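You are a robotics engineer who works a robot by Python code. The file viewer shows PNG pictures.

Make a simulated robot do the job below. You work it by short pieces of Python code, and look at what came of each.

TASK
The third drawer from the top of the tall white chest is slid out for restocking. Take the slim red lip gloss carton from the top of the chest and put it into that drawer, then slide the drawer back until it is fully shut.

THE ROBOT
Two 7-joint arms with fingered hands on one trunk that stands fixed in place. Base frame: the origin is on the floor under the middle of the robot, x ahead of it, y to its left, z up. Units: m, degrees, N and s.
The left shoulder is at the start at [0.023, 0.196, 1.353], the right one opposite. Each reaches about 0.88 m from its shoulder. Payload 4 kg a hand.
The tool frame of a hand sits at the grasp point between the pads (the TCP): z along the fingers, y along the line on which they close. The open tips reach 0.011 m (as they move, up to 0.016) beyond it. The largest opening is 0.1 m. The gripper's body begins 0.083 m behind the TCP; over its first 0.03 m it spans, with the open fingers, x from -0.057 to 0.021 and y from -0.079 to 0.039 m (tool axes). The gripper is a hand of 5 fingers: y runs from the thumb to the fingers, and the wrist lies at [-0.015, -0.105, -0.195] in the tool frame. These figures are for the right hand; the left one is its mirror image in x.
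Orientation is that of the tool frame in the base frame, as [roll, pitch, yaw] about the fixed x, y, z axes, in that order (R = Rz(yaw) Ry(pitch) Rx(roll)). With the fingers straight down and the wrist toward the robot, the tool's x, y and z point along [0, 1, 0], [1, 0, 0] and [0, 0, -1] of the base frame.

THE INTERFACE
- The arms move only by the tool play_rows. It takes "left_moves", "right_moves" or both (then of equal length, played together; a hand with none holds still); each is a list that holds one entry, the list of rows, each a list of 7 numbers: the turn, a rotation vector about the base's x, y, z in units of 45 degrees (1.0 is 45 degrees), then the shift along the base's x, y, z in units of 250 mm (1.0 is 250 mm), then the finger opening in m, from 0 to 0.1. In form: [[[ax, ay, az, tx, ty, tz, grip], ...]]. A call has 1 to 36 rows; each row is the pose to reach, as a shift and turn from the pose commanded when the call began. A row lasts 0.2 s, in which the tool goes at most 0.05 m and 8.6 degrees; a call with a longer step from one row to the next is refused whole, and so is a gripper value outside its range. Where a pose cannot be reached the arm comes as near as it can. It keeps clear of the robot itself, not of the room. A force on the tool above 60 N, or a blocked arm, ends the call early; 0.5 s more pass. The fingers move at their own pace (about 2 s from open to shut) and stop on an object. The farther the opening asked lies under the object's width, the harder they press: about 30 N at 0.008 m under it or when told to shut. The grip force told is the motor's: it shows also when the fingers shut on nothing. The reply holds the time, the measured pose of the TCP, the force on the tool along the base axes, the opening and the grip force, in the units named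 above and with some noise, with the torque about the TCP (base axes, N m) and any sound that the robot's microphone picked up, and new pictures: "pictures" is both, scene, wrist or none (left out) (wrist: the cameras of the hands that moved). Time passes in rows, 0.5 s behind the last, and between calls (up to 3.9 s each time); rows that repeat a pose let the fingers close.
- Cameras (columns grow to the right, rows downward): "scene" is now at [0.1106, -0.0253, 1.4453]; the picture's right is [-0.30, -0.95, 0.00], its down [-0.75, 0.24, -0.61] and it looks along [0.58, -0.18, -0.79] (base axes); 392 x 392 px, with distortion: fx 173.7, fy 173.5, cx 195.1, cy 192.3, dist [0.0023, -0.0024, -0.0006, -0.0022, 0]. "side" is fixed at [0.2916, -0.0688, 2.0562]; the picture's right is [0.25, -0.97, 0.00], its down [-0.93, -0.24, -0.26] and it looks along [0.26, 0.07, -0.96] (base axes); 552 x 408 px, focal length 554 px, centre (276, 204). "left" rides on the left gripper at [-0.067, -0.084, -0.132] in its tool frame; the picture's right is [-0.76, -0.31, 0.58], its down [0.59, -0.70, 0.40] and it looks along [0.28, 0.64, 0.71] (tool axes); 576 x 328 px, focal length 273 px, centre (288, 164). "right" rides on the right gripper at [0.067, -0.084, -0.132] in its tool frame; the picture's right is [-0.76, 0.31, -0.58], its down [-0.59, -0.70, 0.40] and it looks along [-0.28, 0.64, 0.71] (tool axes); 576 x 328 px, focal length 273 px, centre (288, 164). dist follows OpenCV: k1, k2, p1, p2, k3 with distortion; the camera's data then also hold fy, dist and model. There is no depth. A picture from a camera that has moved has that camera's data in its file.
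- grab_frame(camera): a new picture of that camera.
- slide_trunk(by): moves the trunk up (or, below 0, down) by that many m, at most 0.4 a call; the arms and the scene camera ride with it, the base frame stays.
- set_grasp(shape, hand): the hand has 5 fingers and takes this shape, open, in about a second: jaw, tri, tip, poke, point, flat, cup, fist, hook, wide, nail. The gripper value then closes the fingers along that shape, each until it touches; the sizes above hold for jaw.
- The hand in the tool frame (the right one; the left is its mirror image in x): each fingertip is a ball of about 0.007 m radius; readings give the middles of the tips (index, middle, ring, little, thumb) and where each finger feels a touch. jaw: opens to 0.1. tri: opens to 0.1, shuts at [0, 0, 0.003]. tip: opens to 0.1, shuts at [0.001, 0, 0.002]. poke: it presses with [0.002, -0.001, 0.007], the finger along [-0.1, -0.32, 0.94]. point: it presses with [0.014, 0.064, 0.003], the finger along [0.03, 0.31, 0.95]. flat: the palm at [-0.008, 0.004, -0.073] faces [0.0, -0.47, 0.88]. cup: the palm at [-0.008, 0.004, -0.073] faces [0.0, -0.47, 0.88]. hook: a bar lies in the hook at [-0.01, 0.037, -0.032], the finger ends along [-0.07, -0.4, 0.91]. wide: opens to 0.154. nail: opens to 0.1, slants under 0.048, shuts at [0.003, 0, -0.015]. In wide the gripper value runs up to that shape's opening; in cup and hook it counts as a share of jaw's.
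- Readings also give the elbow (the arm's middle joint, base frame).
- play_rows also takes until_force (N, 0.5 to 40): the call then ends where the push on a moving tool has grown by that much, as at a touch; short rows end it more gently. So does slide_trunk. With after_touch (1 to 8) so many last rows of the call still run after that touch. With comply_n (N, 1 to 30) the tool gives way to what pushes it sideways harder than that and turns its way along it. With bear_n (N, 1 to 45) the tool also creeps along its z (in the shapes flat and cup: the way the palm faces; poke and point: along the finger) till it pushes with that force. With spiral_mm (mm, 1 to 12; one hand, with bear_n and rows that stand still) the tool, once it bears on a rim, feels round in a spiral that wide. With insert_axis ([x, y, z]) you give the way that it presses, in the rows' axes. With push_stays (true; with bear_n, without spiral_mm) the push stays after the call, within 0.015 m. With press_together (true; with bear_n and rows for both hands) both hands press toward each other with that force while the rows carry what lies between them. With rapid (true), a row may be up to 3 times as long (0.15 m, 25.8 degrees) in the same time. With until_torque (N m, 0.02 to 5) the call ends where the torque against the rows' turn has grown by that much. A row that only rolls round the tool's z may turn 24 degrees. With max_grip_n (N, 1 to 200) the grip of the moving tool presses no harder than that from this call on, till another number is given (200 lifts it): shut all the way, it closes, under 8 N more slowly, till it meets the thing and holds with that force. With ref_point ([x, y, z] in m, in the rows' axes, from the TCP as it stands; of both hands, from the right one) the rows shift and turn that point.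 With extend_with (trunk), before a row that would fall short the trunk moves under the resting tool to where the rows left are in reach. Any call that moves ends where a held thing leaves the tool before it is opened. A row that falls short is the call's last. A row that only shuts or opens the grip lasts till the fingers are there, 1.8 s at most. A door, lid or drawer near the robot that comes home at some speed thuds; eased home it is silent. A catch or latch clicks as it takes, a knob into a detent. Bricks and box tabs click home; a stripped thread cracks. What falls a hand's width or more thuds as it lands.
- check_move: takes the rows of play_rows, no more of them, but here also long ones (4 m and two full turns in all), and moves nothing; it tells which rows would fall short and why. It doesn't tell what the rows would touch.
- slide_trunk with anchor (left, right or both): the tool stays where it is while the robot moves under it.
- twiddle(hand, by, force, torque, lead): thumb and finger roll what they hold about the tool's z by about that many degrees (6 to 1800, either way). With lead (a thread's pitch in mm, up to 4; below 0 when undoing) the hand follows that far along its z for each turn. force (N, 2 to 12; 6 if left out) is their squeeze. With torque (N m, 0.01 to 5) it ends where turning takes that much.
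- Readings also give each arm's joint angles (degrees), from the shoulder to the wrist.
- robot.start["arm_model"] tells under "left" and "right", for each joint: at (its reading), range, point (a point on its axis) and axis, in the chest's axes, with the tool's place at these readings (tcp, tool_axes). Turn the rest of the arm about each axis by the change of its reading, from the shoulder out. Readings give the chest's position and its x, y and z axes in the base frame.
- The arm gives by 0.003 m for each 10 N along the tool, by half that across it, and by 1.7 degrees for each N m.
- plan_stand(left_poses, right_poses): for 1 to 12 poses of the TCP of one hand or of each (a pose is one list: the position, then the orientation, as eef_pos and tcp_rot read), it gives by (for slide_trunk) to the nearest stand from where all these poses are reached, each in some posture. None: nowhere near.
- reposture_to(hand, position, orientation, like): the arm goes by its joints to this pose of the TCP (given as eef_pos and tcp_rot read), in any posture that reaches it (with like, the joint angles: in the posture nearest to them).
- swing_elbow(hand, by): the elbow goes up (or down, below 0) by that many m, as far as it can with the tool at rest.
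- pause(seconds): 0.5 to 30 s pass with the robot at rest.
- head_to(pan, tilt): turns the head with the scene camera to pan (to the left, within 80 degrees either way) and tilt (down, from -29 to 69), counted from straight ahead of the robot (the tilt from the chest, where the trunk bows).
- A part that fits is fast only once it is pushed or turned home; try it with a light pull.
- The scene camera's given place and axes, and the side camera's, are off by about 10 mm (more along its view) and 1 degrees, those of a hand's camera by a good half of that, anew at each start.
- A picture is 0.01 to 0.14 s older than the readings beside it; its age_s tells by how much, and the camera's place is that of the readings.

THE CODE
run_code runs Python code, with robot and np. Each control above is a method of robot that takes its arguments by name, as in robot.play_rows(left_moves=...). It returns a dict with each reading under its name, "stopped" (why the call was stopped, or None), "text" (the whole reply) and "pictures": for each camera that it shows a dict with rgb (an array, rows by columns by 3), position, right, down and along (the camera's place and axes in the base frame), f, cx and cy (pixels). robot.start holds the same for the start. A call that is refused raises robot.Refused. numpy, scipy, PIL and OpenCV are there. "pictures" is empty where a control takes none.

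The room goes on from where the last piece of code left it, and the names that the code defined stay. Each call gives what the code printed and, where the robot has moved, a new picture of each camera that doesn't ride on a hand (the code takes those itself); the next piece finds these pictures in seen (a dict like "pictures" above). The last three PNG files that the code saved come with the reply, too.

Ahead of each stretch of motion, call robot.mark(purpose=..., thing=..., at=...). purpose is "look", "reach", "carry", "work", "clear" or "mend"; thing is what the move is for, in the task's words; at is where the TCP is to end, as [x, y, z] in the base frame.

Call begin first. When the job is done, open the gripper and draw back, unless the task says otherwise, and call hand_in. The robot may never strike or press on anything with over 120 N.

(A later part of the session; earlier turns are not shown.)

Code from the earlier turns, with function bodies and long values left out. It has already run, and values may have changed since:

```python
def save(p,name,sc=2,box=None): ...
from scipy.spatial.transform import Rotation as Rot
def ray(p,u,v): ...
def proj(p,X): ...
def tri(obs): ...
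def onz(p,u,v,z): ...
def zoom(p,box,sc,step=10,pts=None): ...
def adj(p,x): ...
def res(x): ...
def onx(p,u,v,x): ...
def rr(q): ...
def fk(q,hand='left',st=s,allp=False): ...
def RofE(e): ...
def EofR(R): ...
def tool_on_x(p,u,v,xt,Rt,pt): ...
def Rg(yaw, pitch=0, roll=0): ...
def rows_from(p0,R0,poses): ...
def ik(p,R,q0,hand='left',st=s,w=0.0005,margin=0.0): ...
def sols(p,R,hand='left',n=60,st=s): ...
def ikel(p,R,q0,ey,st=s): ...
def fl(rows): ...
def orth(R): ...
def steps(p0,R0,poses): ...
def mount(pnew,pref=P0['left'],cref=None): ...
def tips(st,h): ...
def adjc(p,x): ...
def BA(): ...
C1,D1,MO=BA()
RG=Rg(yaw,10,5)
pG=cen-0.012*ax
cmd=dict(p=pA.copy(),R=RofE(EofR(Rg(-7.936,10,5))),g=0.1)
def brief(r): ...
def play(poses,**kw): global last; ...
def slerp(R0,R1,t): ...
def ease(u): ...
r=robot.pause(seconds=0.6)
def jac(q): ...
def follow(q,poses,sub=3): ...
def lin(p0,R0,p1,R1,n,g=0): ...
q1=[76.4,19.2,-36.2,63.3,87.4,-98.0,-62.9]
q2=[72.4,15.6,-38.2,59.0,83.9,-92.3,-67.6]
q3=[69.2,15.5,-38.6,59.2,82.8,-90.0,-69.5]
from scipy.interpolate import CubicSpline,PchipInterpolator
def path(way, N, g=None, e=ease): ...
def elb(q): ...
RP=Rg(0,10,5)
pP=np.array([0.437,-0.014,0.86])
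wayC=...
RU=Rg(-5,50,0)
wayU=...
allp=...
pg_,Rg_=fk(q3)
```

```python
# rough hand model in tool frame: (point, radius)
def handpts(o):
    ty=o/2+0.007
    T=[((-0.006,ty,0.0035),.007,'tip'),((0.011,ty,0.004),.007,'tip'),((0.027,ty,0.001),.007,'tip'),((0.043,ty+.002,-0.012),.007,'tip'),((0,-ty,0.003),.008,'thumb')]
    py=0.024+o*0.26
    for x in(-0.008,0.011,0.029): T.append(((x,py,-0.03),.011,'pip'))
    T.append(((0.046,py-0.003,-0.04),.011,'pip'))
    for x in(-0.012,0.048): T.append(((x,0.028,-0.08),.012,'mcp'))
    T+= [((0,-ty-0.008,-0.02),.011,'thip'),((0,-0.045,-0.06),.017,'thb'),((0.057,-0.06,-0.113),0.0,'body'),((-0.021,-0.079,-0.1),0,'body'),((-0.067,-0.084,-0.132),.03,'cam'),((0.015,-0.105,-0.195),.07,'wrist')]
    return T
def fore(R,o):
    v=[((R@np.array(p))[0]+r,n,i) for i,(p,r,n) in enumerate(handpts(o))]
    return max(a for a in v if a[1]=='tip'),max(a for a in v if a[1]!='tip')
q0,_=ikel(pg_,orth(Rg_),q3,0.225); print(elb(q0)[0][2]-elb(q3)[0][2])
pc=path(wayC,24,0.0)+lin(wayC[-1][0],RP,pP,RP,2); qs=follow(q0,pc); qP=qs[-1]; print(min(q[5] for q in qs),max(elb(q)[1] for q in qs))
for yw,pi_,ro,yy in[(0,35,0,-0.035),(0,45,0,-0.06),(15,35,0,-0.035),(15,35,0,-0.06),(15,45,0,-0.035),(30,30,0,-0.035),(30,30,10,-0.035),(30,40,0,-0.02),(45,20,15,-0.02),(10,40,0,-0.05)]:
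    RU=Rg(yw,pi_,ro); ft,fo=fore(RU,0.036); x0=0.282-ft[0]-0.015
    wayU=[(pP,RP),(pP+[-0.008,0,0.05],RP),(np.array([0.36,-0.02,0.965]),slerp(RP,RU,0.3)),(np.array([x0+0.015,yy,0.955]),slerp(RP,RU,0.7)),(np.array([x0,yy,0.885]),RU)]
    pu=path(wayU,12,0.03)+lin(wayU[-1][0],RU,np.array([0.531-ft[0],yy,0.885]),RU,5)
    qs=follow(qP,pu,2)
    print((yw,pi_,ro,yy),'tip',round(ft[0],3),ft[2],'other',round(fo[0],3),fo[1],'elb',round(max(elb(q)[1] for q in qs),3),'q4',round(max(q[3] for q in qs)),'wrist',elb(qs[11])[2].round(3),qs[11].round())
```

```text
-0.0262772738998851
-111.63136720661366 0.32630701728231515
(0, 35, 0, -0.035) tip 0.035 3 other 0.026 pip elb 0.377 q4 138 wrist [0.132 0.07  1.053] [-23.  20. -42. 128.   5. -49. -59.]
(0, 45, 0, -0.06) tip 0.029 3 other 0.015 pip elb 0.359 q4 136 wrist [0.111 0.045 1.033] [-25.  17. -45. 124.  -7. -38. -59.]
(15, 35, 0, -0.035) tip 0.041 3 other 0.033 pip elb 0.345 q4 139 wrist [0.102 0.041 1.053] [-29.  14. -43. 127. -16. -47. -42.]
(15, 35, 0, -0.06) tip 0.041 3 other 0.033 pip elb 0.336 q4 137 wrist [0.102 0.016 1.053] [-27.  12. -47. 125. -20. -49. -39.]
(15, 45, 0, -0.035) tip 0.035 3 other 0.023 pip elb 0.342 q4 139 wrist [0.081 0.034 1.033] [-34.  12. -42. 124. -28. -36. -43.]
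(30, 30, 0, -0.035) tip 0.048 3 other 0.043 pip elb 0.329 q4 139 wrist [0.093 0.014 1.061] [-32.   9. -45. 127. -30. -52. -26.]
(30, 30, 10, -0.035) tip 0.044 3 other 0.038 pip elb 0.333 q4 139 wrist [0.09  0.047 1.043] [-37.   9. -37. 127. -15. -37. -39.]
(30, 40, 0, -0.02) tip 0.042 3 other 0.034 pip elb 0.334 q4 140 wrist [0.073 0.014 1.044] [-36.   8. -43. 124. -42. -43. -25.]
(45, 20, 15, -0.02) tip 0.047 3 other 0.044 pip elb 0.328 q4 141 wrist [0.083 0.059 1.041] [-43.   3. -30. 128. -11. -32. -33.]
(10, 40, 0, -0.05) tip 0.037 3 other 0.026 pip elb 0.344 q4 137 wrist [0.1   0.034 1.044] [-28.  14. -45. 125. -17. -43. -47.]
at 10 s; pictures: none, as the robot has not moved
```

```python
robot.mark(purpose='carry',thing='slim red lip gloss carton',at=[float(a) for a in pP])
r=robot.swing_elbow(hand='left',by=-0.026); brief(r); last=r
qn=r['left_joint angles']
pc=path(wayC,22,0.0); print(steps(cmd['p'],cmd['R'],pc))
for (p,R,_),qq in list(zip(pc,follow(qn,pc)))[1::2]:
    e=elb(qq); print(p.round(3),qq.round(),e[0].round(3),round(e[1],3))
print(robot.check_move(left_moves=fl(rows_from(cmd['p'],cmd['R'],pc+[(pP,RP,0.0)])))['text'])
LD=robot.grab_frame(camera='left')['pictures']['left']; LDa=adjc(LD,MO['left'])
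zoom(LDa,(150,30,480,328),4,pts=[proj(LDa,D1[k]) for k in D1 if k.startswith('c_') or k.startswith('top')]).save('a.png')
```

```text
t : 10.5
stopped : None
left_eef_pos : [0.6271, 0.0423, 1.173]
left_tcp_rot : [174.9, -9.9, -7.8]
left_ft_force : [-0.7, -0.3, 0.4]
left_torque : [0.02, -0.04, 0.0]
left_opening : 0.014
left_finger_force : 9.4
left_fingertips : [[-0.0059, 0.0136, 0.003], [0.0109, 0.0108, 0.005], [0.0279, 0.0112, 0.0003], [0.0418, 0.0081, -0.0117], [0.0012, -0.0196, 0.0028]]
left_joint angles : [65.2, 9.2, -24.0, 59.2, 69.4, -97.7, -71.4]
left_elbow : [0.3436, 0.2388, 1.2318]
chest position : [0.0042, 0.0006, 1.3539]
left_touch : [[-0.0071, 0.0077, 0.0022], [0.0112, 0.0057, 0.0041], [0.0263, 0.0046, -0.0004], None, [-0.0004, -0.0144, 0.0032]]
[(np.float64(0.014), np.float64(0.0)), (np.float64(0.014), np.float64(0.0)), (np.float64(0.011), np.float64(0.2)), (np.float64(0.02), np.float64(0.5)), (np.float64(0.027), np.float64(0.8)), (np.float64(0.028), np.float64(0.9)), (np.float64(0.029), np.float64(0.8)), (np.float64(0.033), np.float64(0.9)), (np.float64(0.03), np.float64(0.9)), (np.float64(0.019), np.float64(0.8)), (np.float64(0.025), np.float64(0.9)), (np.float64(0.034), np.float64(0.8)), (np.float64(0.035), np.float64(0.5)), (np.float64(0.031), np.float64(0.1)), (np.float64(0.029), np.float64(0.0)), (np.float64(0.028), np.float64(0.0)), (np.float64(0.026), np.float64(0.0)), (np.float64(0.024), np.float64(0.0)), (np.float64(0.022), np.float64(0.0)), (np.float64(0.019), np.float64(0.0)), (np.float64(0.016), np.float64(0.0)), (np.float64(0.012), np.float64(0.0))]
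[0.622 0.044 1.2  ] [  67.    9.  -24.   61.   70. -100.  -69.] [0.346 0.241 1.243] 0.317
[0.593 0.039 1.21 ] [  64.   11.  -23.   71.   71. -102.  -62.] [0.338 0.249 1.224] 0.325
[0.54  0.025 1.215] [  57.   12.  -22.   88.   71. -104.  -50.] [0.321 0.256 1.19 ] 0.332
[0.48  0.008 1.207] [  50.   12.  -22.  104.   70. -105.  -40.] [0.299 0.258 1.157] 0.334
[ 0.438 -0.006  1.187] [  44.   12.  -24.  114.   67. -104.  -33.] [0.277 0.258 1.129] 0.335
[ 0.424 -0.012  1.131] [ 36.  14. -26. 117.  62. -99. -36.] [0.24  0.266 1.095] 0.344
[ 0.42  -0.014  1.065] [ 28.  16. -29. 116.  57. -92. -42.] [0.201 0.275 1.069] 0.353
[ 0.421 -0.014  1.009] [ 23.  16. -30. 111.  55. -85. -48.] [0.174 0.28  1.055] 0.358
[ 0.423 -0.014  0.958] [ 20.  16. -31. 106.  53. -79. -54.] [0.156 0.28  1.046] 0.358
[ 0.428 -0.014  0.918] [ 18.  16. -32. 100.  53. -75. -59.] [0.147 0.276 1.042] 0.355
[ 0.432 -0.014  0.89 ] [ 17.  15. -32.  96.  53. -71. -63.] [0.144 0.272 1.04 ] 0.351
every row is in reach
left fingertips at the last pose, as now bent (base frame): [[0.431, -0.027, 0.857], [0.448, -0.025, 0.859], [0.464, -0.025, 0.866], [0.476, -0.021, 0.88], [0.438, 0.006, 0.855]]
at 11 s; pictures: scene, side, a.png
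```

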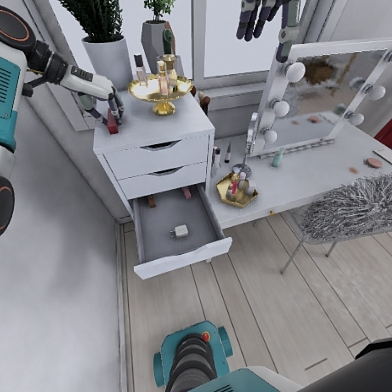

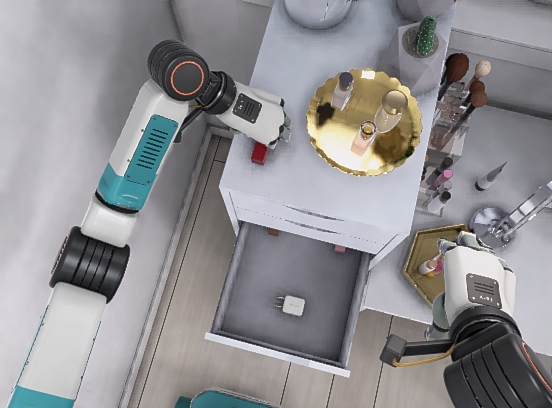

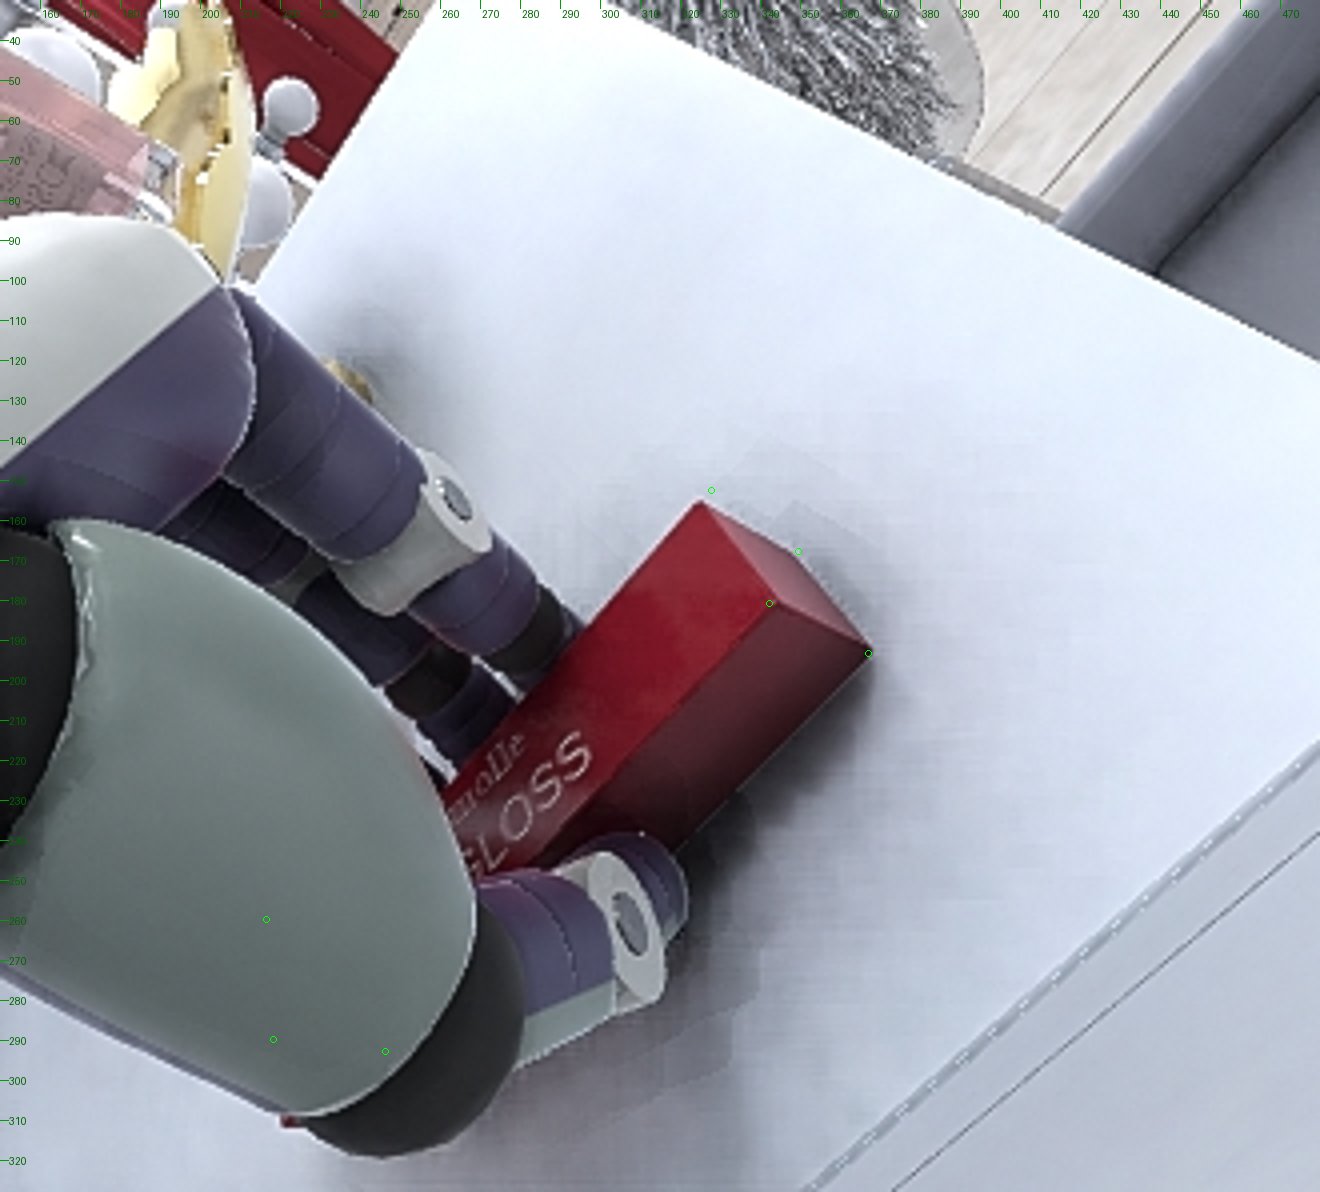

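```python
robot.mark(purpose='carry',thing='slim red lip gloss carton',at=[float(a) for a in pP])
r=play(pc,pictures='wrist'); LE=r['pictures']['left']; stE=r
LEa=adjc(LE,MO['left'])
zoom(LEa,(0,0,576,328),2.4,step=20,pts=[proj(LEa,D1[k]) for k in('charger','pink','brown','floor_fr','d2_br','f_rb')]).save('a.png')
zoom(robot.grab_frame(camera='side')['pictures']['side'],(120,160,400,400),4).save('b.png')
```

```text
t : 15.5
stopped : None
left_eef_pos : [0.4295, -0.0135, 0.8901]
left_tcp_rot : [175.0, -9.8, -0.2]
left_ft_force : [-0.1, 1.0, 0.4]
left_torque : [-0.02, 0.01, 0.01]
left_opening : 0.0139
left_finger_force : 9.7
left_fingertips : [[-0.0059, 0.0136, 0.003], [0.0109, 0.0108, 0.005], [0.0279, 0.0112, 0.0003], [0.0418, 0.0081, -0.0117], [0.0012, -0.0196, 0.0028]]
left_joint angles : [21.4, 20.8, -39.8, 95.8, 57.7, -65.9, -58.5]
left_elbow : [0.1606, 0.2993, 1.0544]
chest position : [0.0036, -0.0004, 1.3533]
left_touch : [[-0.0052, 0.0077, 0.0033], [0.0114, 0.0058, 0.0043], [0.0264, 0.0049, -0.0007], None, [-0.0001, -0.0151, 0.0036]]
left joints allow a turn about the tool's z of : [180.0, -70.0]
at 16 s; pictures: scene, side, a.png, b.png
```

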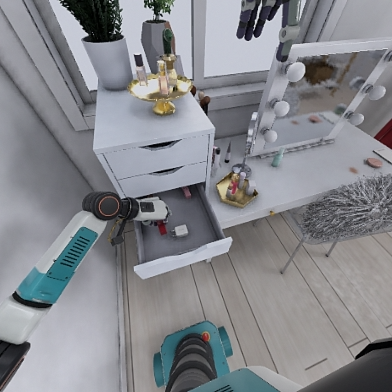

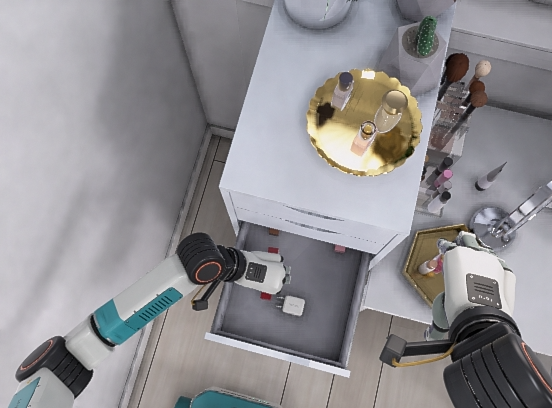

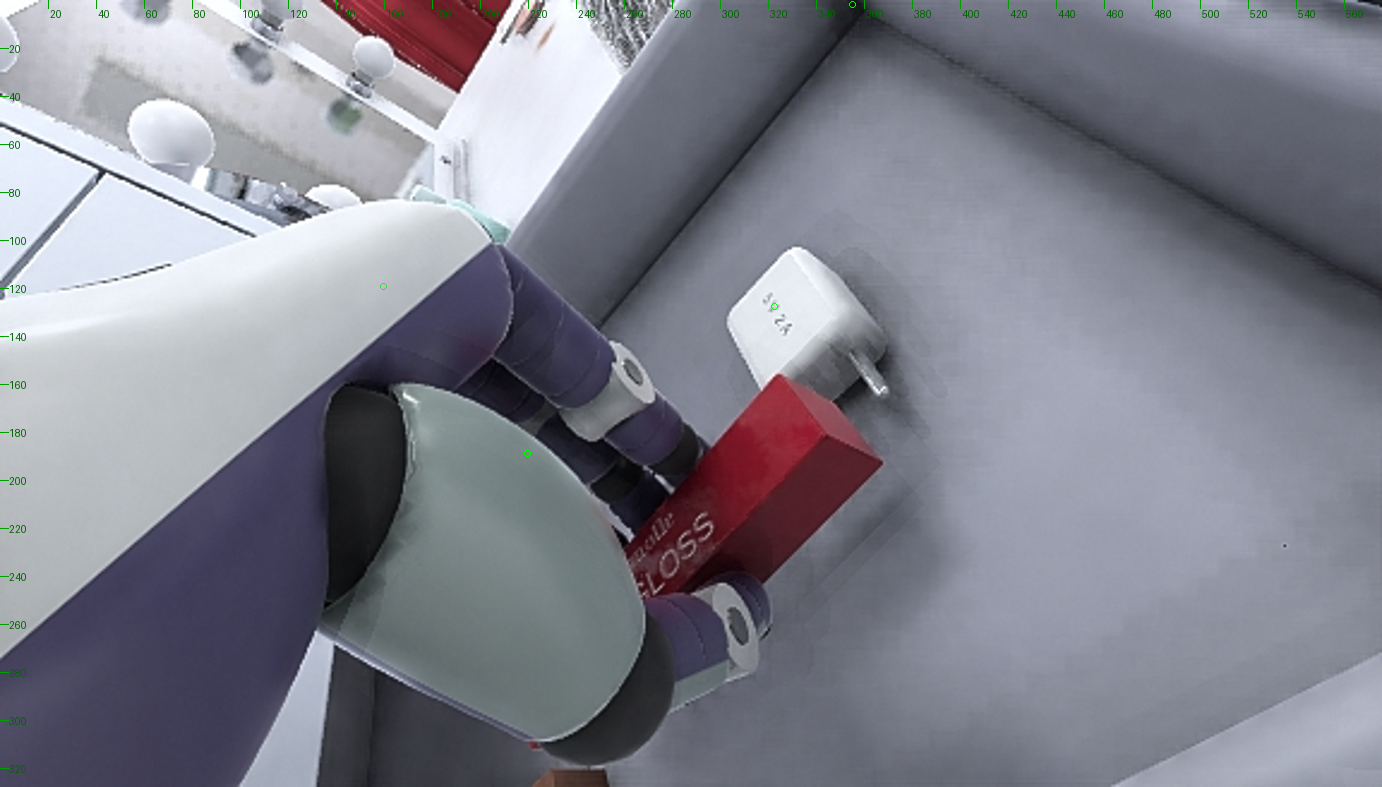

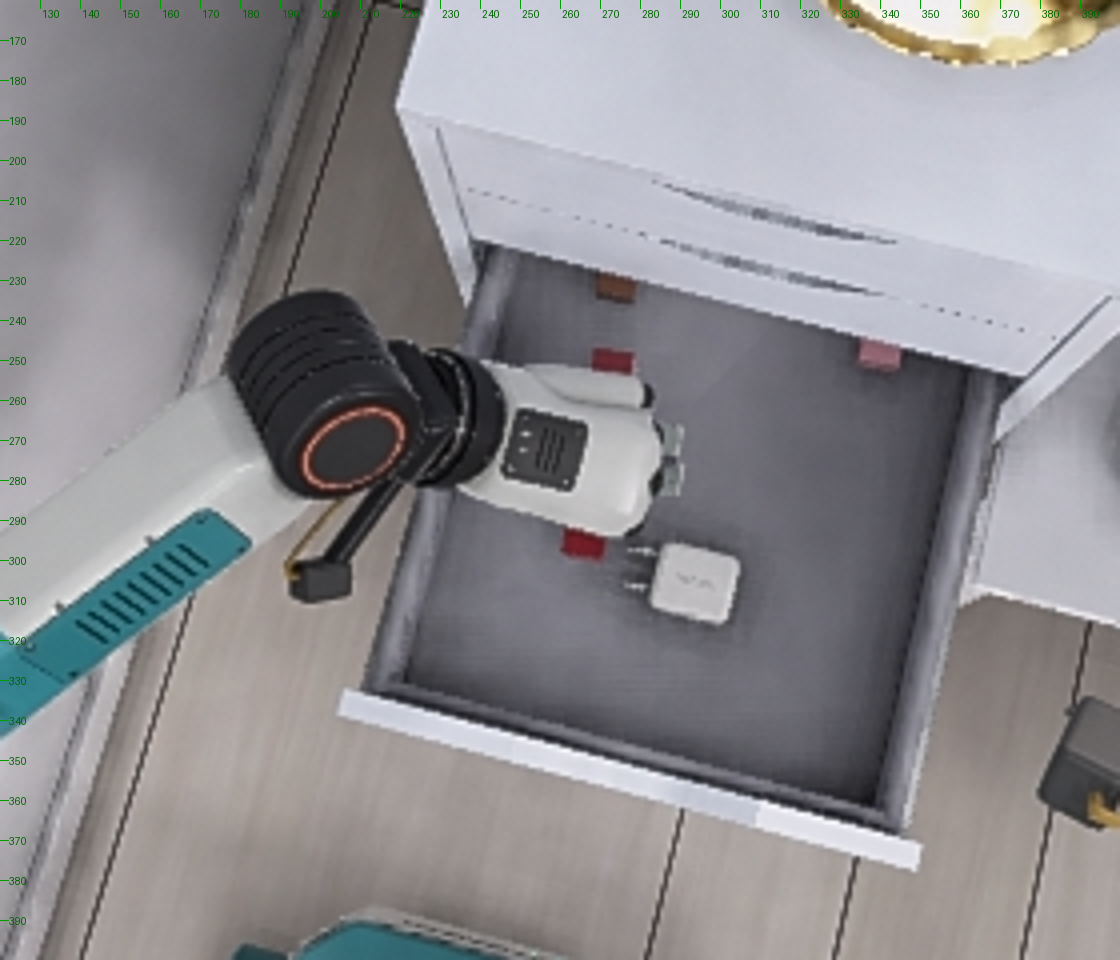

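```python
pP=np.array([0.44,-0.013,0.853])
p0=cmd['p'].copy()
zs=[0.881,0.873,0.867,0.863,0.860,0.8575,0.855,0.853]
poses=[(np.array([p0[0]+(pP[0]-p0[0])*min(1,(i+1)/3),p0[1]+(pP[1]-p0[1])*min(1,(i+1)/3),z]),RP,0.0) for i,z in enumerate(zs)]
robot.mark(purpose='carry',thing='slim red lip gloss carton',at=[0.44,-0.013,0.86])
r=play(poses,until_force=2.5,pictures='wrist'); LF=r['pictures']['left']; stF=r
LFa=adjc(LF,MO['left'])
zoom(LFa,(150,30,480,328),4).save('a.png')
```

```text
t : 18.1
stopped : stopped in row 8 (left hand): the force on the tool changed by as much as was asked; the commanded pose now lies on the row's line, as far along as the tool got
left_eef_pos : [0.44, -0.014, 0.8563]
left_tcp_rot : [175.0, -9.8, -0.2]
left_ft_force : [-0.6, 0.3, 2.2]
left_torque : [0.07, -0.06, 0.01]
left_opening : 0.014
left_finger_force : 10.7
left_fingertips : [[-0.0059, 0.0136, 0.003], [0.0098, 0.0112, 0.0039], [0.0279, 0.0112, 0.0003], [0.0418, 0.0081, -0.0117], [0.0012, -0.0196, 0.0028]]
left_joint angles : [21.4, 19.3, -40.5, 88.9, 58.8, -62.2, -63.7]
left_elbow : [0.1627, 0.2882, 1.0499]
chest position : [0.0034, -0.0002, 1.3533]
left_touch : [[-0.0073, 0.0073, 0.0031], [0.0101, 0.0062, 0.0036], [0.0265, 0.0046, 0.0003], None, [0.0005, -0.0156, 0.0031]]
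left joints allow a turn about the tool's z of : [170.0, -70.0]
stopped in row 8 (left hand) : the force on the tool changed by as much as was asked; the commanded pose now lies on the row's line, as far along as the tool got
at 18 s; pictures: scene, side, a.png
```

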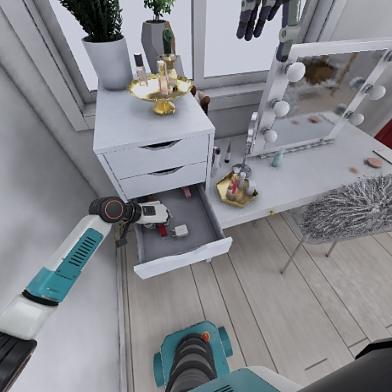

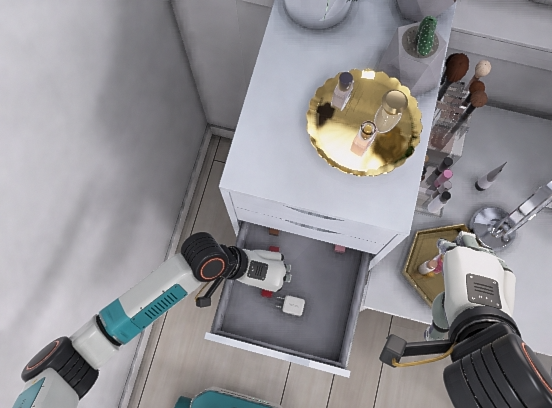

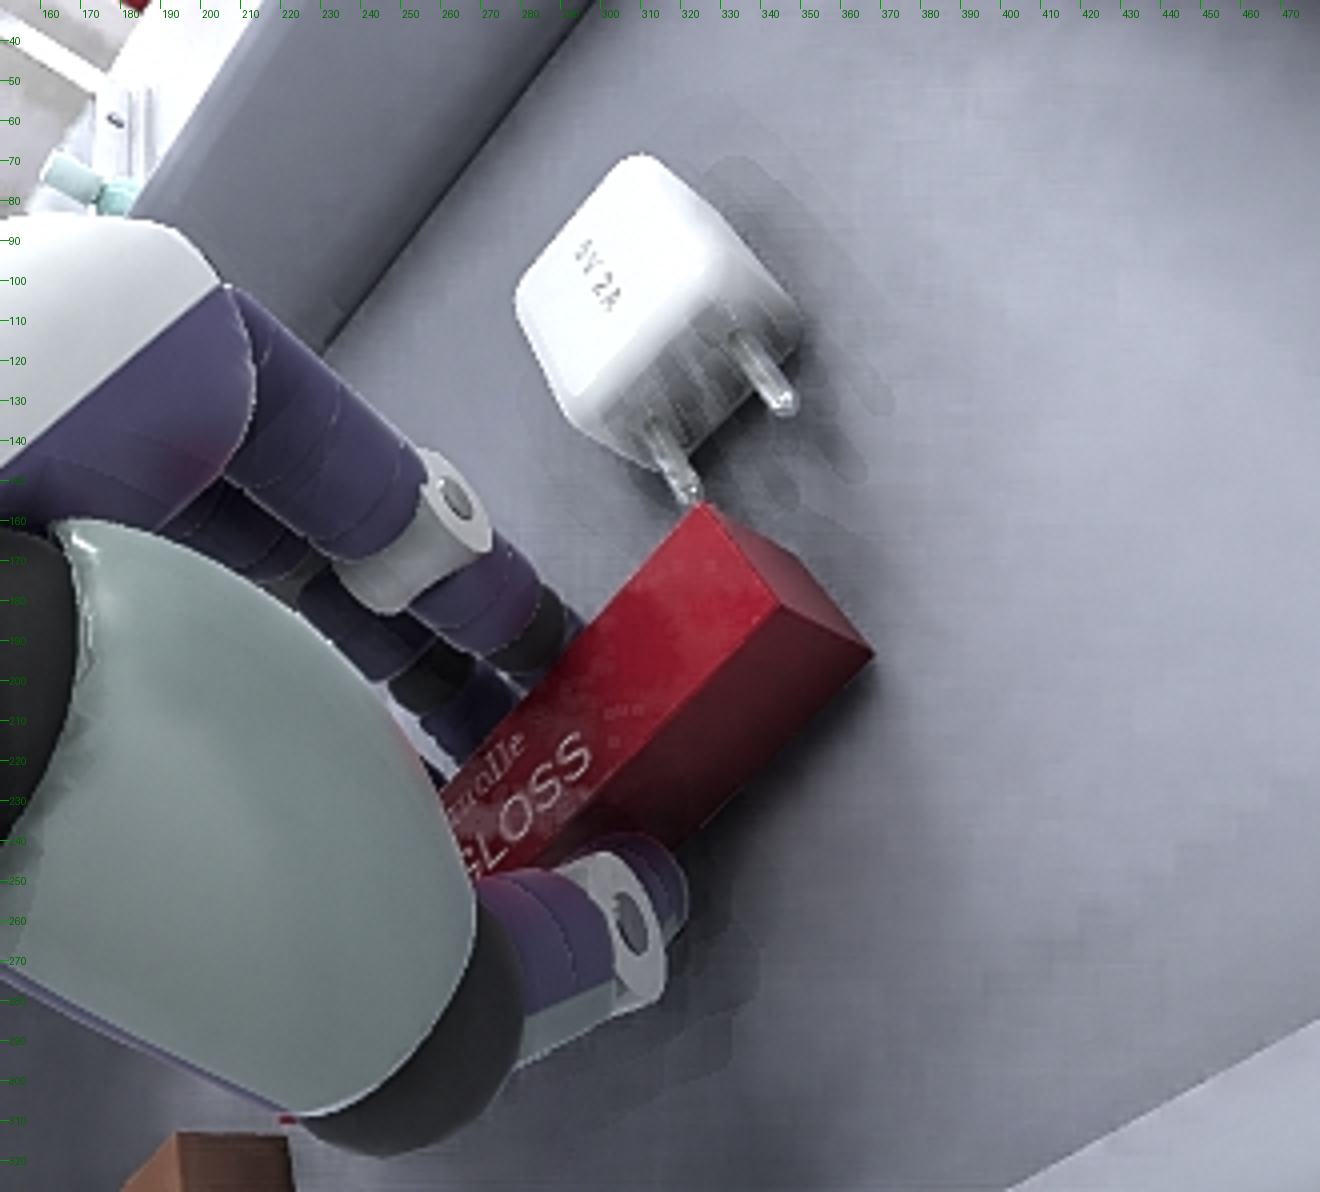

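```python
qn=last['left_joint angles']; p0=cmd['p'].copy(); cmd['R']=RP
pL=np.array([0.405,-0.018,0.965]); RL=Rg(-2,14,4)
pr=[(p0,RP,0.04)]+path([(p0,RP),(p0+[-0.002,0,0.035],RP),(pL,RL)],7,0.04)
qs=follow(qn,pr)
for (p,R,_),qq in zip(pr,qs):
    e=elb(qq); print(p.round(3),qq.round(),e[0].round(3))
RU0=Rg(-10,35,0); RU1=Rg(0,68,0)
print(fore(RU0,0.04),fore(RU1,0.04))
pH=np.array([0.24,-0.008,0.965])
def pushpath(pH,x1,N1=5,N2=14):
    f0=fore(RU0,0.04)[0][0]
    out=path([(pH,RU0),(np.array([0.282-f0-0.016,-0.008,0.93]),RU0),(np.array([0.282-f0-0.008,-0.008,0.866]),RU0)],N1,0.04)
    for i in range(1,N2+1):
        u=ease(i/N2); R=slerp(RU0,RU1,np.clip((u-0.15)/0.75,0,1)); xt=0.274+(x1-0.274)*u
        ring=R@np.array([0.027,0.027,0.001]); ring0=RU0@np.array([0.027,0.027,0.001])
        out.append((np.array([xt-fore(R,0.04)[0][0],-0.008+ring0[1]-ring[1],0.866+ring0[2]-ring[2]]),R,0.04))
    return out
for ey in(0.22,0.25):
    qH,e=ikel(pH,RU0,[-20,12,-31,139,19,-68,-72],ey); print('qH',qH.round(),round(e,4))
    for t in np.linspace(0,1,6):
        qq=qs[-1]+(qH-qs[-1])*t; print('  ',fk(qq)[0].round(3),elb(qq)[0].round(3))
    pp=pushpath(pH,0.52)
    for (p,R,_),qq in list(zip(pp,follow(qH,pp)))[::2]:
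        e=elb(qq); print(p.round(3),qq.round(),e[0].round(3),e[2].round(3))
print(robot.check_move(left_moves=fl(rows_from(cmd['p'],cmd['R'],pr+[(pH,RU0,0.04)]+pp)))['text'])
```

```text
[ 0.44  -0.014  0.856] [ 21.  19. -41.  89.  58. -62. -64.] [0.162 0.29  1.052]
[ 0.44  -0.014  0.868] [ 22.  19. -40.  91.  58. -63. -62.] [0.163 0.292 1.053]
[ 0.439 -0.014  0.885] [ 22.  20. -40.  94.  58. -65. -59.] [0.165 0.296 1.056]
[ 0.436 -0.014  0.905] [ 23.  21. -40.  97.  58. -67. -57.] [0.167 0.301 1.058]
[ 0.429 -0.015  0.925] [ 23.  22. -40. 101.  57. -69. -54.] [0.167 0.306 1.06 ]
[ 0.42  -0.016  0.943] [ 22.  22. -40. 106.  56. -71. -52.] [0.165 0.311 1.061]
[ 0.411 -0.017  0.957] [ 22.  23. -40. 109.  54. -72. -50.] [0.163 0.314 1.061]
[ 0.405 -0.018  0.965] [ 22.  24. -40. 112.  54. -73. -49.] [0.161 0.317 1.061]
((np.float64(0.029874265806894285), 'tip', 3), (np.float64(0.02006148143184699), 'pip', 8)) ((np.float64(0.018041561876796404), 'tip', 2), (np.float64(0.010781551563700364), 'thumb', 4))
qH [-30.   6. -23. 142.  25. -74. -90.] 0.0
   [ 0.405 -0.018  0.965] [0.161 0.317 1.061]
   [ 0.363 -0.037  0.956] [0.109 0.298 1.035]
   [ 0.326 -0.046  0.954] [0.052 0.279 1.02 ]
   [ 0.294 -0.044  0.956] [-0.008  0.259  1.016]
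   [ 0.266 -0.032  0.96 ] [-0.068  0.24   1.024]
   [ 0.24  -0.008  0.965] [-0.126  0.22   1.043]
[ 0.238 -0.008  0.951] [-31.   6. -23. 140.  26. -71. -92.] [-0.131  0.224  1.046] [0.158 0.113 1.119]
[ 0.237 -0.008  0.903] [-32.   8. -22. 132.  29. -63. -96.] [-0.136  0.233  1.05 ] [0.158 0.113 1.071]
[ 0.244 -0.008  0.866] [-30.   8. -22. 125.  31. -57. -99.] [-0.129  0.236  1.046] [0.164 0.113 1.034]
[ 0.266 -0.008  0.866] [-27.   8. -21. 123.  32. -59. -99.] [-0.108  0.233  1.037] [0.187 0.113 1.034]
[ 0.303 -0.008  0.865] [ -23.    7.  -20.  119.   33.  -56. -101.] [-0.086  0.228  1.028] [0.211 0.112 1.027]
[ 0.35  -0.009  0.862] [ -19.    6.  -20.  114.   35.  -47. -105.] [-0.065  0.224  1.021] [0.232 0.108 1.009]
[ 0.398 -0.01   0.86 ] [ -14.    6.  -21.  106.   38.  -37. -111.] [-0.038  0.222  1.015] [0.256 0.104 0.986]
[ 0.443 -0.011  0.857] [  -9.    7.  -23.   98.   44.  -26. -118.] [-0.007  0.226  1.011] [0.281 0.098 0.963]
[ 0.48  -0.012  0.856] [  -3.    9.  -28.   90.   51.  -15. -123.] [0.029 0.238 1.011] [0.305 0.094 0.943]
[ 0.502 -0.012  0.856] [   1.    9.  -29.   87.   53.  -15. -123.] [0.052 0.237 1.012] [0.327 0.094 0.943]
qH [-27.  11. -26. 142.  25. -72. -84.] 0.0
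   [ 0.405 -0.018  0.965] [0.161 0.317 1.061]
   [ 0.364 -0.032  0.954] [0.111 0.304 1.038]
   [ 0.327 -0.039  0.95 ] [0.057 0.29  1.023]
   [ 0.295 -0.037  0.952] [0.001 0.277 1.019]
   [ 0.266 -0.027  0.957] [-0.056  0.264  1.025]
   [ 0.24  -0.008  0.965] [-0.112  0.25   1.04 ]
[ 0.238 -0.008  0.951] [-28.  12. -26. 140.  25. -69. -86.] [-0.117  0.254  1.044] [0.158 0.113 1.119]
[ 0.237 -0.008  0.903] [-29.  13. -25. 132.  28. -60. -90.] [-0.123  0.262  1.048] [0.158 0.113 1.071]
[ 0.244 -0.008  0.866] [-28.  14. -25. 125.  30. -54. -93.] [-0.115  0.265  1.045] [0.164 0.113 1.034]
[ 0.266 -0.008  0.866] [-24.  13. -25. 123.  32. -56. -93.] [-0.095  0.261  1.036] [0.187 0.113 1.034]
[ 0.303 -0.008  0.865] [-20.  12. -24. 119.  33. -53. -95.] [-0.073  0.256  1.028] [0.211 0.112 1.027]
[ 0.35  -0.009  0.862] [-17.  11. -24. 114.  33. -44. -99.] [-0.053  0.25   1.021] [0.232 0.108 1.009]
[ 0.398 -0.01   0.86 ] [ -12.   10.  -25.  106.   36.  -34. -105.] [-0.028  0.245  1.016] [0.256 0.104 0.986]
[ 0.443 -0.011  0.857] [  -7.   11.  -28.   98.   40.  -23. -110.] [0.003 0.246 1.013] [0.281 0.098 0.963]
[ 0.48  -0.012  0.856] [  -1.   12.  -32.   90.   45.  -12. -113.] [0.038 0.252 1.014] [0.305 0.094 0.943]
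[ 0.502 -0.012  0.856] [   3.   12.  -33.   87.   47.  -12. -113.] [0.061 0.252 1.015] [0.327 0.094 0.943]
every row is in reach
left fingertips at the last pose, as now bent (base frame): [[0.503, -0.023, 0.849], [0.509, -0.021, 0.863], [0.513, -0.021, 0.881], [0.507, -0.018, 0.899], [0.505, 0.01, 0.854]]
at 18 s; pictures: scene, side
```

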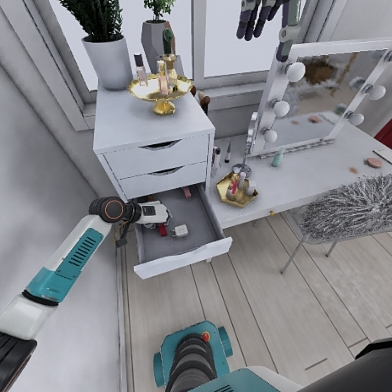

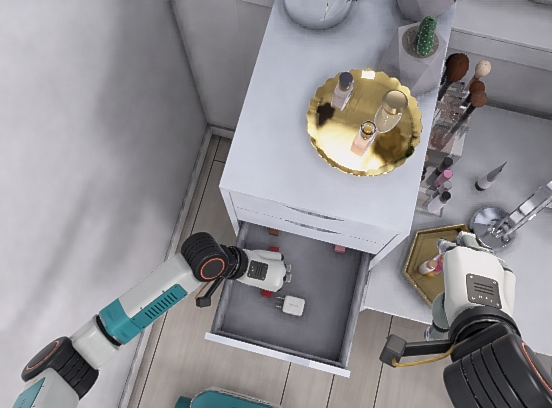

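```python
robot.mark(purpose='clear',thing='slim red lip gloss carton',at=[0.24,-0.008,0.96])
r=robot.swing_elbow(hand='left',by=-0.03); brief(r); last=r
qn=r['left_joint angles']; p0=cmd['p'].copy()
RU0=Rg(-10,38,0); f0=fore(RU0,0.04)[0][0]
pS=np.array([0.282-f0-0.012,-0.008,0.868])
way=[(p0,RP),(p0+[-0.002,0,0.033],RP),(np.array([0.395,-0.018,0.948]),slerp(RP,RU0,0.2)),(np.array([0.33,-0.018,0.966]),slerp(RP,RU0,0.55)),(np.array([0.262,-0.012,0.964]),slerp(RP,RU0,0.9)),(np.array([0.234,-0.008,0.928]),RU0),(pS,RU0)]
ph=[(p0,RP,0.04)]+path(way,18,0.04)
print(steps(cmd['p'],cmd['R'],ph))
def clr(p,R):
    # clearance of the hand model from the drawer's front panel
    m=9
    for c,rad,n in handpts(0.04):
        X=p+R@np.array(c); d=np.linalg.norm(np.maximum(0,np.maximum(np.array([0.281,-0.214,0.826])-X,X-np.array([0.307,0.081,0.931]))))-rad; m=min(m,d)
    return round(m,3)
for (p,R,_),qq in zip(ph,follow(qn,ph)):
    e=elb(qq); print(p.round(3),qq.round(),e[0].round(3),e[2].round(3),clr(p,R))
print(robot.check_move(left_moves=fl(rows_from(cmd['p'],cmd['R'],ph+pp[5:])))['text'])
```

```text
t : 19.1
stopped : None
left_eef_pos : [0.4402, -0.0137, 0.8565]
left_tcp_rot : [174.9, -9.8, -0.1]
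left_ft_force : [-0.5, -0.1, -0.3]
left_torque : [0.04, 0.01, -0.03]
left_opening : 0.014
left_finger_force : 10.3
left_fingertips : [[-0.0059, 0.0136, 0.003], [0.0098, 0.0112, 0.0039], [0.0279, 0.0112, 0.0003], [0.0418, 0.0081, -0.0117], [0.0012, -0.0196, 0.0028]]
left_joint angles : [13.8, 7.3, -23.0, 88.8, 48.1, -74.5, -73.6]
left_elbow : [0.1275, 0.2281, 1.0246]
chest position : [0.0033, -0.0008, 1.3532]
left_touch : [[-0.0074, 0.0082, 0.003], [0.0103, 0.0053, 0.0027], [0.0272, 0.0042, 0.0003], None, [-0.0003, -0.0156, 0.0028]]
[(np.float64(0.0), np.float64(0.0)), (np.float64(0.012), np.float64(0.0)), (np.float64(0.015), np.float64(0.0)), (np.float64(0.016), np.float64(0.2)), (np.float64(0.02), np.float64(1.1)), (np.float64(0.023), np.float64(2.0)), (np.float64(0.021), np.float64(2.4)), (np.float64(0.021), np.float64(2.9)), (np.float64(0.023), np.float64(3.6)), (np.float64(0.023), np.float64(3.7)), (np.float64(0.023), np.float64(3.7)), (np.float64(0.024), np.float64(3.7)), (np.float64(0.02), np.float64(2.9)), (np.float64(0.021), np.float64(2.0)), (np.float64(0.024), np.float64(1.2)), (np.float64(0.019), np.float64(0.0)), (np.float64(0.018), np.float64(0.0)), (np.float64(0.016), np.float64(0.0)), (np.float64(0.013), np.float64(0.0))]
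[ 0.44  -0.014  0.856] [ 14.   7. -23.  89.  48. -74. -73.] [0.128 0.227 1.027] [0.423 0.108 1.041] 0.028
[ 0.44  -0.014  0.868] [ 14.   7. -23.  91.  47. -75. -72.] [0.129 0.228 1.027] [0.422 0.108 1.053] 0.036
[ 0.439 -0.014  0.883] [ 14.   7. -23.  93.  47. -77. -70.] [0.13  0.229 1.027] [0.421 0.108 1.068] 0.047
[ 0.436 -0.014  0.899] [ 14.   8. -23.  96.  47. -79. -68.] [0.13  0.231 1.028] [0.418 0.107 1.084] 0.058
[ 0.427 -0.015  0.917] [ 13.   8. -23. 101.  46. -81. -66.] [0.125 0.234 1.026] [0.406 0.106 1.102] 0.07
[ 0.412 -0.017  0.935] [ 11.   9. -24. 107.  45. -82. -64.] [0.114 0.238 1.024] [0.386 0.104 1.119] 0.08
[ 0.396 -0.018  0.948] [  9.  10. -25. 113.  43. -83. -63.] [0.1   0.243 1.021] [0.363 0.103 1.131] 0.074
[ 0.377 -0.018  0.956] [  6.  11. -25. 118.  42. -82. -63.] [0.082 0.25  1.018] [0.337 0.103 1.138] 0.06
[ 0.355 -0.018  0.963] [  2.  12. -27. 124.  39. -81. -64.] [0.059 0.258 1.016] [0.306 0.103 1.143] 0.043
[ 0.332 -0.018  0.966] [ -2.  14. -28. 129.  36. -78. -65.] [0.033 0.267 1.016] [0.274 0.103 1.143] 0.028
[ 0.308 -0.017  0.966] [ -7.  16. -30. 133.  32. -75. -67.] [0.004 0.278 1.019] [0.242 0.104 1.14 ] 0.023
[ 0.285 -0.015  0.965] [-12.  18. -31. 137.  29. -71. -69.] [-0.025  0.29   1.025] [0.21  0.107 1.135] 0.022
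[ 0.265 -0.012  0.964] [-17.  20. -32. 139.  26. -67. -71.] [-0.051  0.301  1.033] [0.183 0.109 1.131] 0.024
[ 0.246 -0.01   0.954] [-21.  22. -33. 140.  23. -62. -73.] [-0.076  0.312  1.044] [0.161 0.112 1.118] 0.027
[ 0.235 -0.008  0.932] [-25.  24. -34. 137.  22. -55. -76.] [-0.092  0.321  1.053] [0.146 0.114 1.095] 0.027
[ 0.234 -0.008  0.914] [-25.  24. -34. 134.  23. -52. -77.] [-0.093  0.323  1.054] [0.146 0.114 1.077] 0.023
[ 0.235 -0.008  0.896] [-25.  25. -34. 131.  24. -49. -78.] [-0.092  0.324  1.054] [0.147 0.114 1.059] 0.017
[ 0.238 -0.008  0.88 ] [-24.  25. -35. 128.  25. -46. -79.] [-0.089  0.325  1.053] [0.15  0.114 1.043] 0.015
[ 0.242 -0.008  0.868] [-23.  25. -35. 125.  26. -44. -80.] [-0.085  0.324  1.052] [0.154 0.114 1.031] 0.011
every row is in reach
left fingertips at the last pose, as now bent (base frame): [[0.503, -0.023, 0.849], [0.509, -0.021, 0.863], [0.513, -0.021, 0.881], [0.507, -0.018, 0.899], [0.505, 0.01, 0.854]]
at 19 s; pictures: scene, side
```

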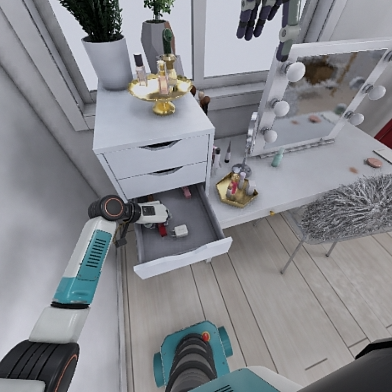

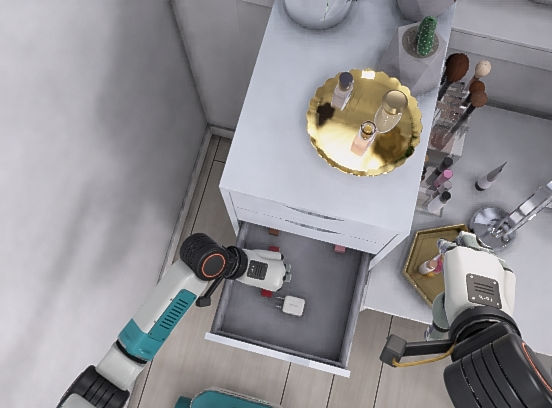

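```python
def segd(a,b):
    a=a[:2];b=b[:2];t=np.clip(-a@(b-a)/((b-a)@(b-a)),0,1);return np.linalg.norm(a+t*(b-a))
def hop(yw,pi_,ro,yy,N=18,ymid=None):
    RU=Rg(yw,pi_,ro); ft,fo=fore(RU,0.04); f=max(ft[0],fo[0]); x0=0.282-f-0.012
    ymid=yy if ymid is None else ymid
    way=[(p0,RP),(p0+[-0.002,0,0.033],RP),(np.array([0.395,-0.014+(ymid+0.014)*0.5,0.946]),slerp(RP,RU,0.2)),(np.array([0.33,ymid,0.964]),slerp(RP,RU,0.55)),(np.array([x0+0.022,(yy+ymid)/2,0.962]),slerp(RP,RU,0.9)),(np.array([x0-0.006,yy,0.928]),RU),(np.array([x0,yy,0.868]),RU)]
    return [(p0,RP,0.04)]+path(way,N,0.04),RU
for c in[(0,20,0,-0.04),(0,20,0,-0.07),(0,28,0,-0.04),(0,28,0,-0.06),(-10,28,0,-0.07),(-10,35,0,-0.07),(-20,35,0,-0.09),(10,25,0,-0.02),(20,25,0,-0.0),(20,20,10,-0.02),(0,30,10,-0.07),(0,30,-10,-0.02)]:
    h,RU=hop(*c,N=12); qs=follow(qn,h,2); E=[elb(q) for q in qs]
    cam=h[-1][0]+RU@np.array([-0.067,-0.084,-0.132])
    print(c,'elbow y',round(max(e[0][1] for e in E),3),'q4',round(max(q[3] for q in qs)),'forearm-trunk',round(min(segd(e[0],e[2]) for e in E),3),'cam',round(np.linalg.norm(cam[:2]),3),'wrist',E[-1][2].round(3),[round(v[0],3) for v in fore(RU,0.04)])
# probe how near the hand may come to the trunk (nothing moves)
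for yy in(-0.04,-0.07,-0.10):
    h,RU=hop(0,28,0,yy)
    ext=[(h[-1][0]+[-0.02*k,0,0],RU,0.04) for k in range(1,7)]
    print(yy,robot.check_move(left_moves=fl(rows_from(cmd['p'],cmd['R'],h+ext)))['text'].split('\n')[0])
```

```text
(0, 20, 0, -0.04) elbow y 0.278 q4 137 forearm-trunk 0.161 cam 0.126 wrist [0.174 0.065 1.056] [np.float64(0.043), np.float64(0.041)]
(0, 20, 0, -0.07) elbow y 0.261 q4 134 forearm-trunk 0.144 cam 0.119 wrist [0.174 0.035 1.056] [np.float64(0.043), np.float64(0.041)]
(0, 28, 0, -0.04) elbow y 0.284 q4 138 forearm-trunk 0.148 cam 0.118 wrist [0.152 0.065 1.047] [np.float64(0.039), np.float64(0.033)]
(0, 28, 0, -0.06) elbow y 0.273 q4 136 forearm-trunk 0.136 cam 0.112 wrist [0.152 0.045 1.047] [np.float64(0.039), np.float64(0.033)]
(-10, 28, 0, -0.07) elbow y 0.278 q4 134 forearm-trunk 0.157 cam 0.136 wrist [0.177 0.047 1.047] [np.float64(0.034), np.float64(0.027)]
(-10, 35, 0, -0.07) elbow y 0.285 q4 134 forearm-trunk 0.148 cam 0.131 wrist [0.16  0.051 1.036] [np.float64(0.03), np.float64(0.02)]
(-20, 35, 0, -0.09) elbow y 0.281 q4 131 forearm-trunk 0.165 cam 0.156 wrist [0.189 0.043 1.036] [np.float64(0.024), np.float64(0.019)]
(10, 25, 0, -0.02) elbow y 0.279 q4 140 forearm-trunk 0.14 cam 0.104 wrist [0.139 0.072 1.051] [np.float64(0.045), np.float64(0.041)]
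(20, 25, 0, -0.0) elbow y 0.269 q4 142 forearm-trunk 0.129 cam 0.092 wrist [0.121 0.075 1.051] [np.float64(0.049), np.float64(0.045)]
(20, 20, 10, -0.02) elbow y 0.268 q4 141 forearm-trunk 0.146 cam 0.099 wrist [0.132 0.094 1.036] [np.float64(0.049), np.float64(0.045)]
(0, 30, 10, -0.07) elbow y 0.281 q4 134 forearm-trunk 0.152 cam 0.124 wrist [0.16  0.068 1.026] [np.float64(0.036), np.float64(0.028)]
(0, 30, -10, -0.02) elbow y 0.287 q4 140 forearm-trunk 0.131 cam 0.107 wrist [0.137 0.05  1.057] [np.float64(0.041), np.float64(0.034)]
-0.04 left hand would fall short: row 22, 23, 24, 25 (row 22: the arm would meet the robot's body; short by 0.009 m and 0.0 degrees; no clear posture reaches the last pose from here; it does with the tool turned by [-9.0, 11.0, -5.0] degrees about the base axes; with extend_with the robot looks for a place from which the rows are in reach)
-0.07 left hand would fall short: row 21, 22, 23, 24, 25 (row 21: the arm would meet the robot's body; short by 0.005 m and 0.0 degrees; no clear posture reaches the last pose from here; it does with the tool turned by [-26.0, 0.0, -14.0] degrees about the base axes; with extend_with the robot looks for a place from which the rows are in reach)
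-0.1 left hand would fall short: row 21, 22, 23, 24, 25 (row 21: the arm would meet the robot's body; short by 0.01 m and 0.0 degrees; no clear posture reaches the last pose from here; with extend_with the robot looks for a place from which the rows are in reach)
at 19 s; pictures: scene, side
```

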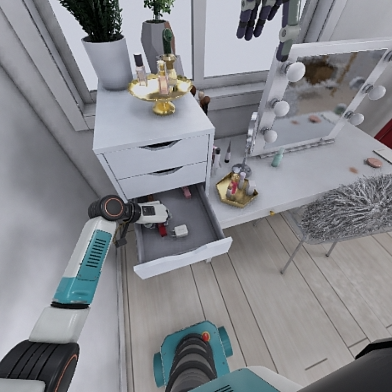

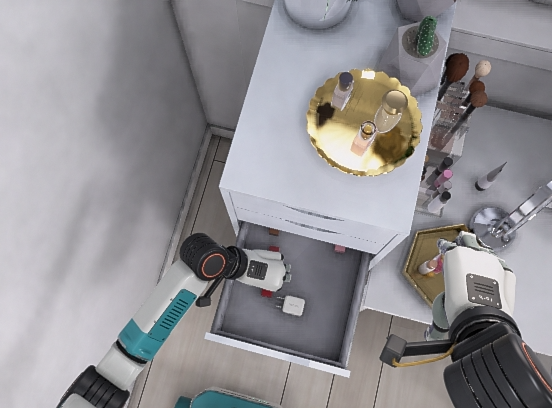

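```python
ph,RU0=hop(-8,27,0,-0.06,N=18)
ph[-1]=(ph[-1][0]+[0,0,-0.004],ph[-1][1],0.04)
print([clr(p,R) for p,R,_ in ph]); print(max(steps(cmd['p'],cmd['R'],ph)))
qs=follow(qn,ph); print(max(elb(q)[0][1] for q in qs))
t=robot.check_move(left_moves=fl(rows_from(cmd['p'],cmd['R'],ph)))['text']; print(t)
assert t.startswith('every row') and max(elb(q)[0][1] for q in qs)<0.29
robot.mark(purpose='clear',thing='slim red lip gloss carton',at=[float(a) for a in ph[7][0]])
r=play(ph[:1],pictures='none')
robot.mark(purpose='reach',thing='third drawer',at=[float(a) for a in ph[-1][0]])
assert r['left_opening']>0.032
r=play(ph[1:],pictures='wrist'); LG=r['pictures']['left']; stG=r
save(LG,'a.png',2.2)
zoom(robot.grab_frame(camera='side')['pictures']['side'],(120,160,400,408),4).save('b.png')
zoom(robot.grab_frame(camera='scene')['pictures']['scene'],(40,140,260,392),5).save('c.png')
```

```text
[np.float64(0.028), np.float64(0.036), np.float64(0.046), np.float64(0.058), np.float64(0.069), np.float64(0.081), np.float64(0.074), np.float64(0.06), np.float64(0.042), np.float64(0.027), np.float64(0.021), np.float64(0.021), np.float64(0.025), np.float64(0.031), np.float64(0.027), np.float64(0.02), np.float64(0.016), np.float64(0.014), np.float64(0.011)]
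(np.float64(0.025), np.float64(2.3))
0.2813154398758512
every row is in reach
left fingertips at the last pose, as now bent (base frame): [[0.229, -0.071, 0.858], [0.244, -0.071, 0.864], [0.258, -0.073, 0.876], [0.265, -0.071, 0.893], [0.239, -0.039, 0.861]]
t : 21.6
stopped : None
left_eef_pos : [0.4403, -0.0127, 0.8576]
left_tcp_rot : [175.1, -9.9, -0.2]
left_ft_force : [-1.2, 1.8, 2.6]
left_torque : [0.07, 0.04, 0.0]
left_opening : 0.0429
left_finger_force : 0.0
left_fingertips : [[-0.0057, 0.0271, 0.0042], [0.0112, 0.0269, 0.0039], [0.0282, 0.0282, 0.0004], [0.0433, 0.0288, -0.0118], [0.0001, -0.0308, 0.0032]]
left_joint angles : [13.5, 6.7, -22.4, 89.2, 47.2, -75.2, -73.8]
left_elbow : [0.1259, 0.2266, 1.0223]
chest position : [0.0033, -0.0003, 1.3531]
left_mean force : [-0.22, -0.23, 1.38]
left_touch : [None, None, None, None, [-0.0043, -0.0343, 0.0122]]
right_mean force : [0.06, 0.07, -0.06]
left joints allow a turn about the tool's z of : [170.0, -40.0]
t : 25.6
stopped : None
left_eef_pos : [0.2351, -0.0576, 0.8632]
left_tcp_rot : [179.9, -27.1, -7.7]
left_ft_force : [-1.1, 0.2, -0.1]
left_torque : [0.0, 0.04, -0.04]
left_opening : 0.0407
left_finger_force : 0.0
left_fingertips : [[-0.0057, 0.0271, 0.0042], [0.0112, 0.0269, 0.0039], [0.0282, 0.0282, 0.0004], [0.0433, 0.0288, -0.0118], [-0.0004, -0.0279, 0.0028]]
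left_joint angles : [-11.4, 22.2, -47.4, 122.7, 18.4, -55.1, -58.4]
left_elbow : [-0.0239, 0.3046, 1.0273]
chest position : [0.0035, -0.0003, 1.3528]
left joints allow a turn about the tool's z of : [210.0, -30.0]
at 26 s; pictures: scene, side, a.png, b.png, c.png
```

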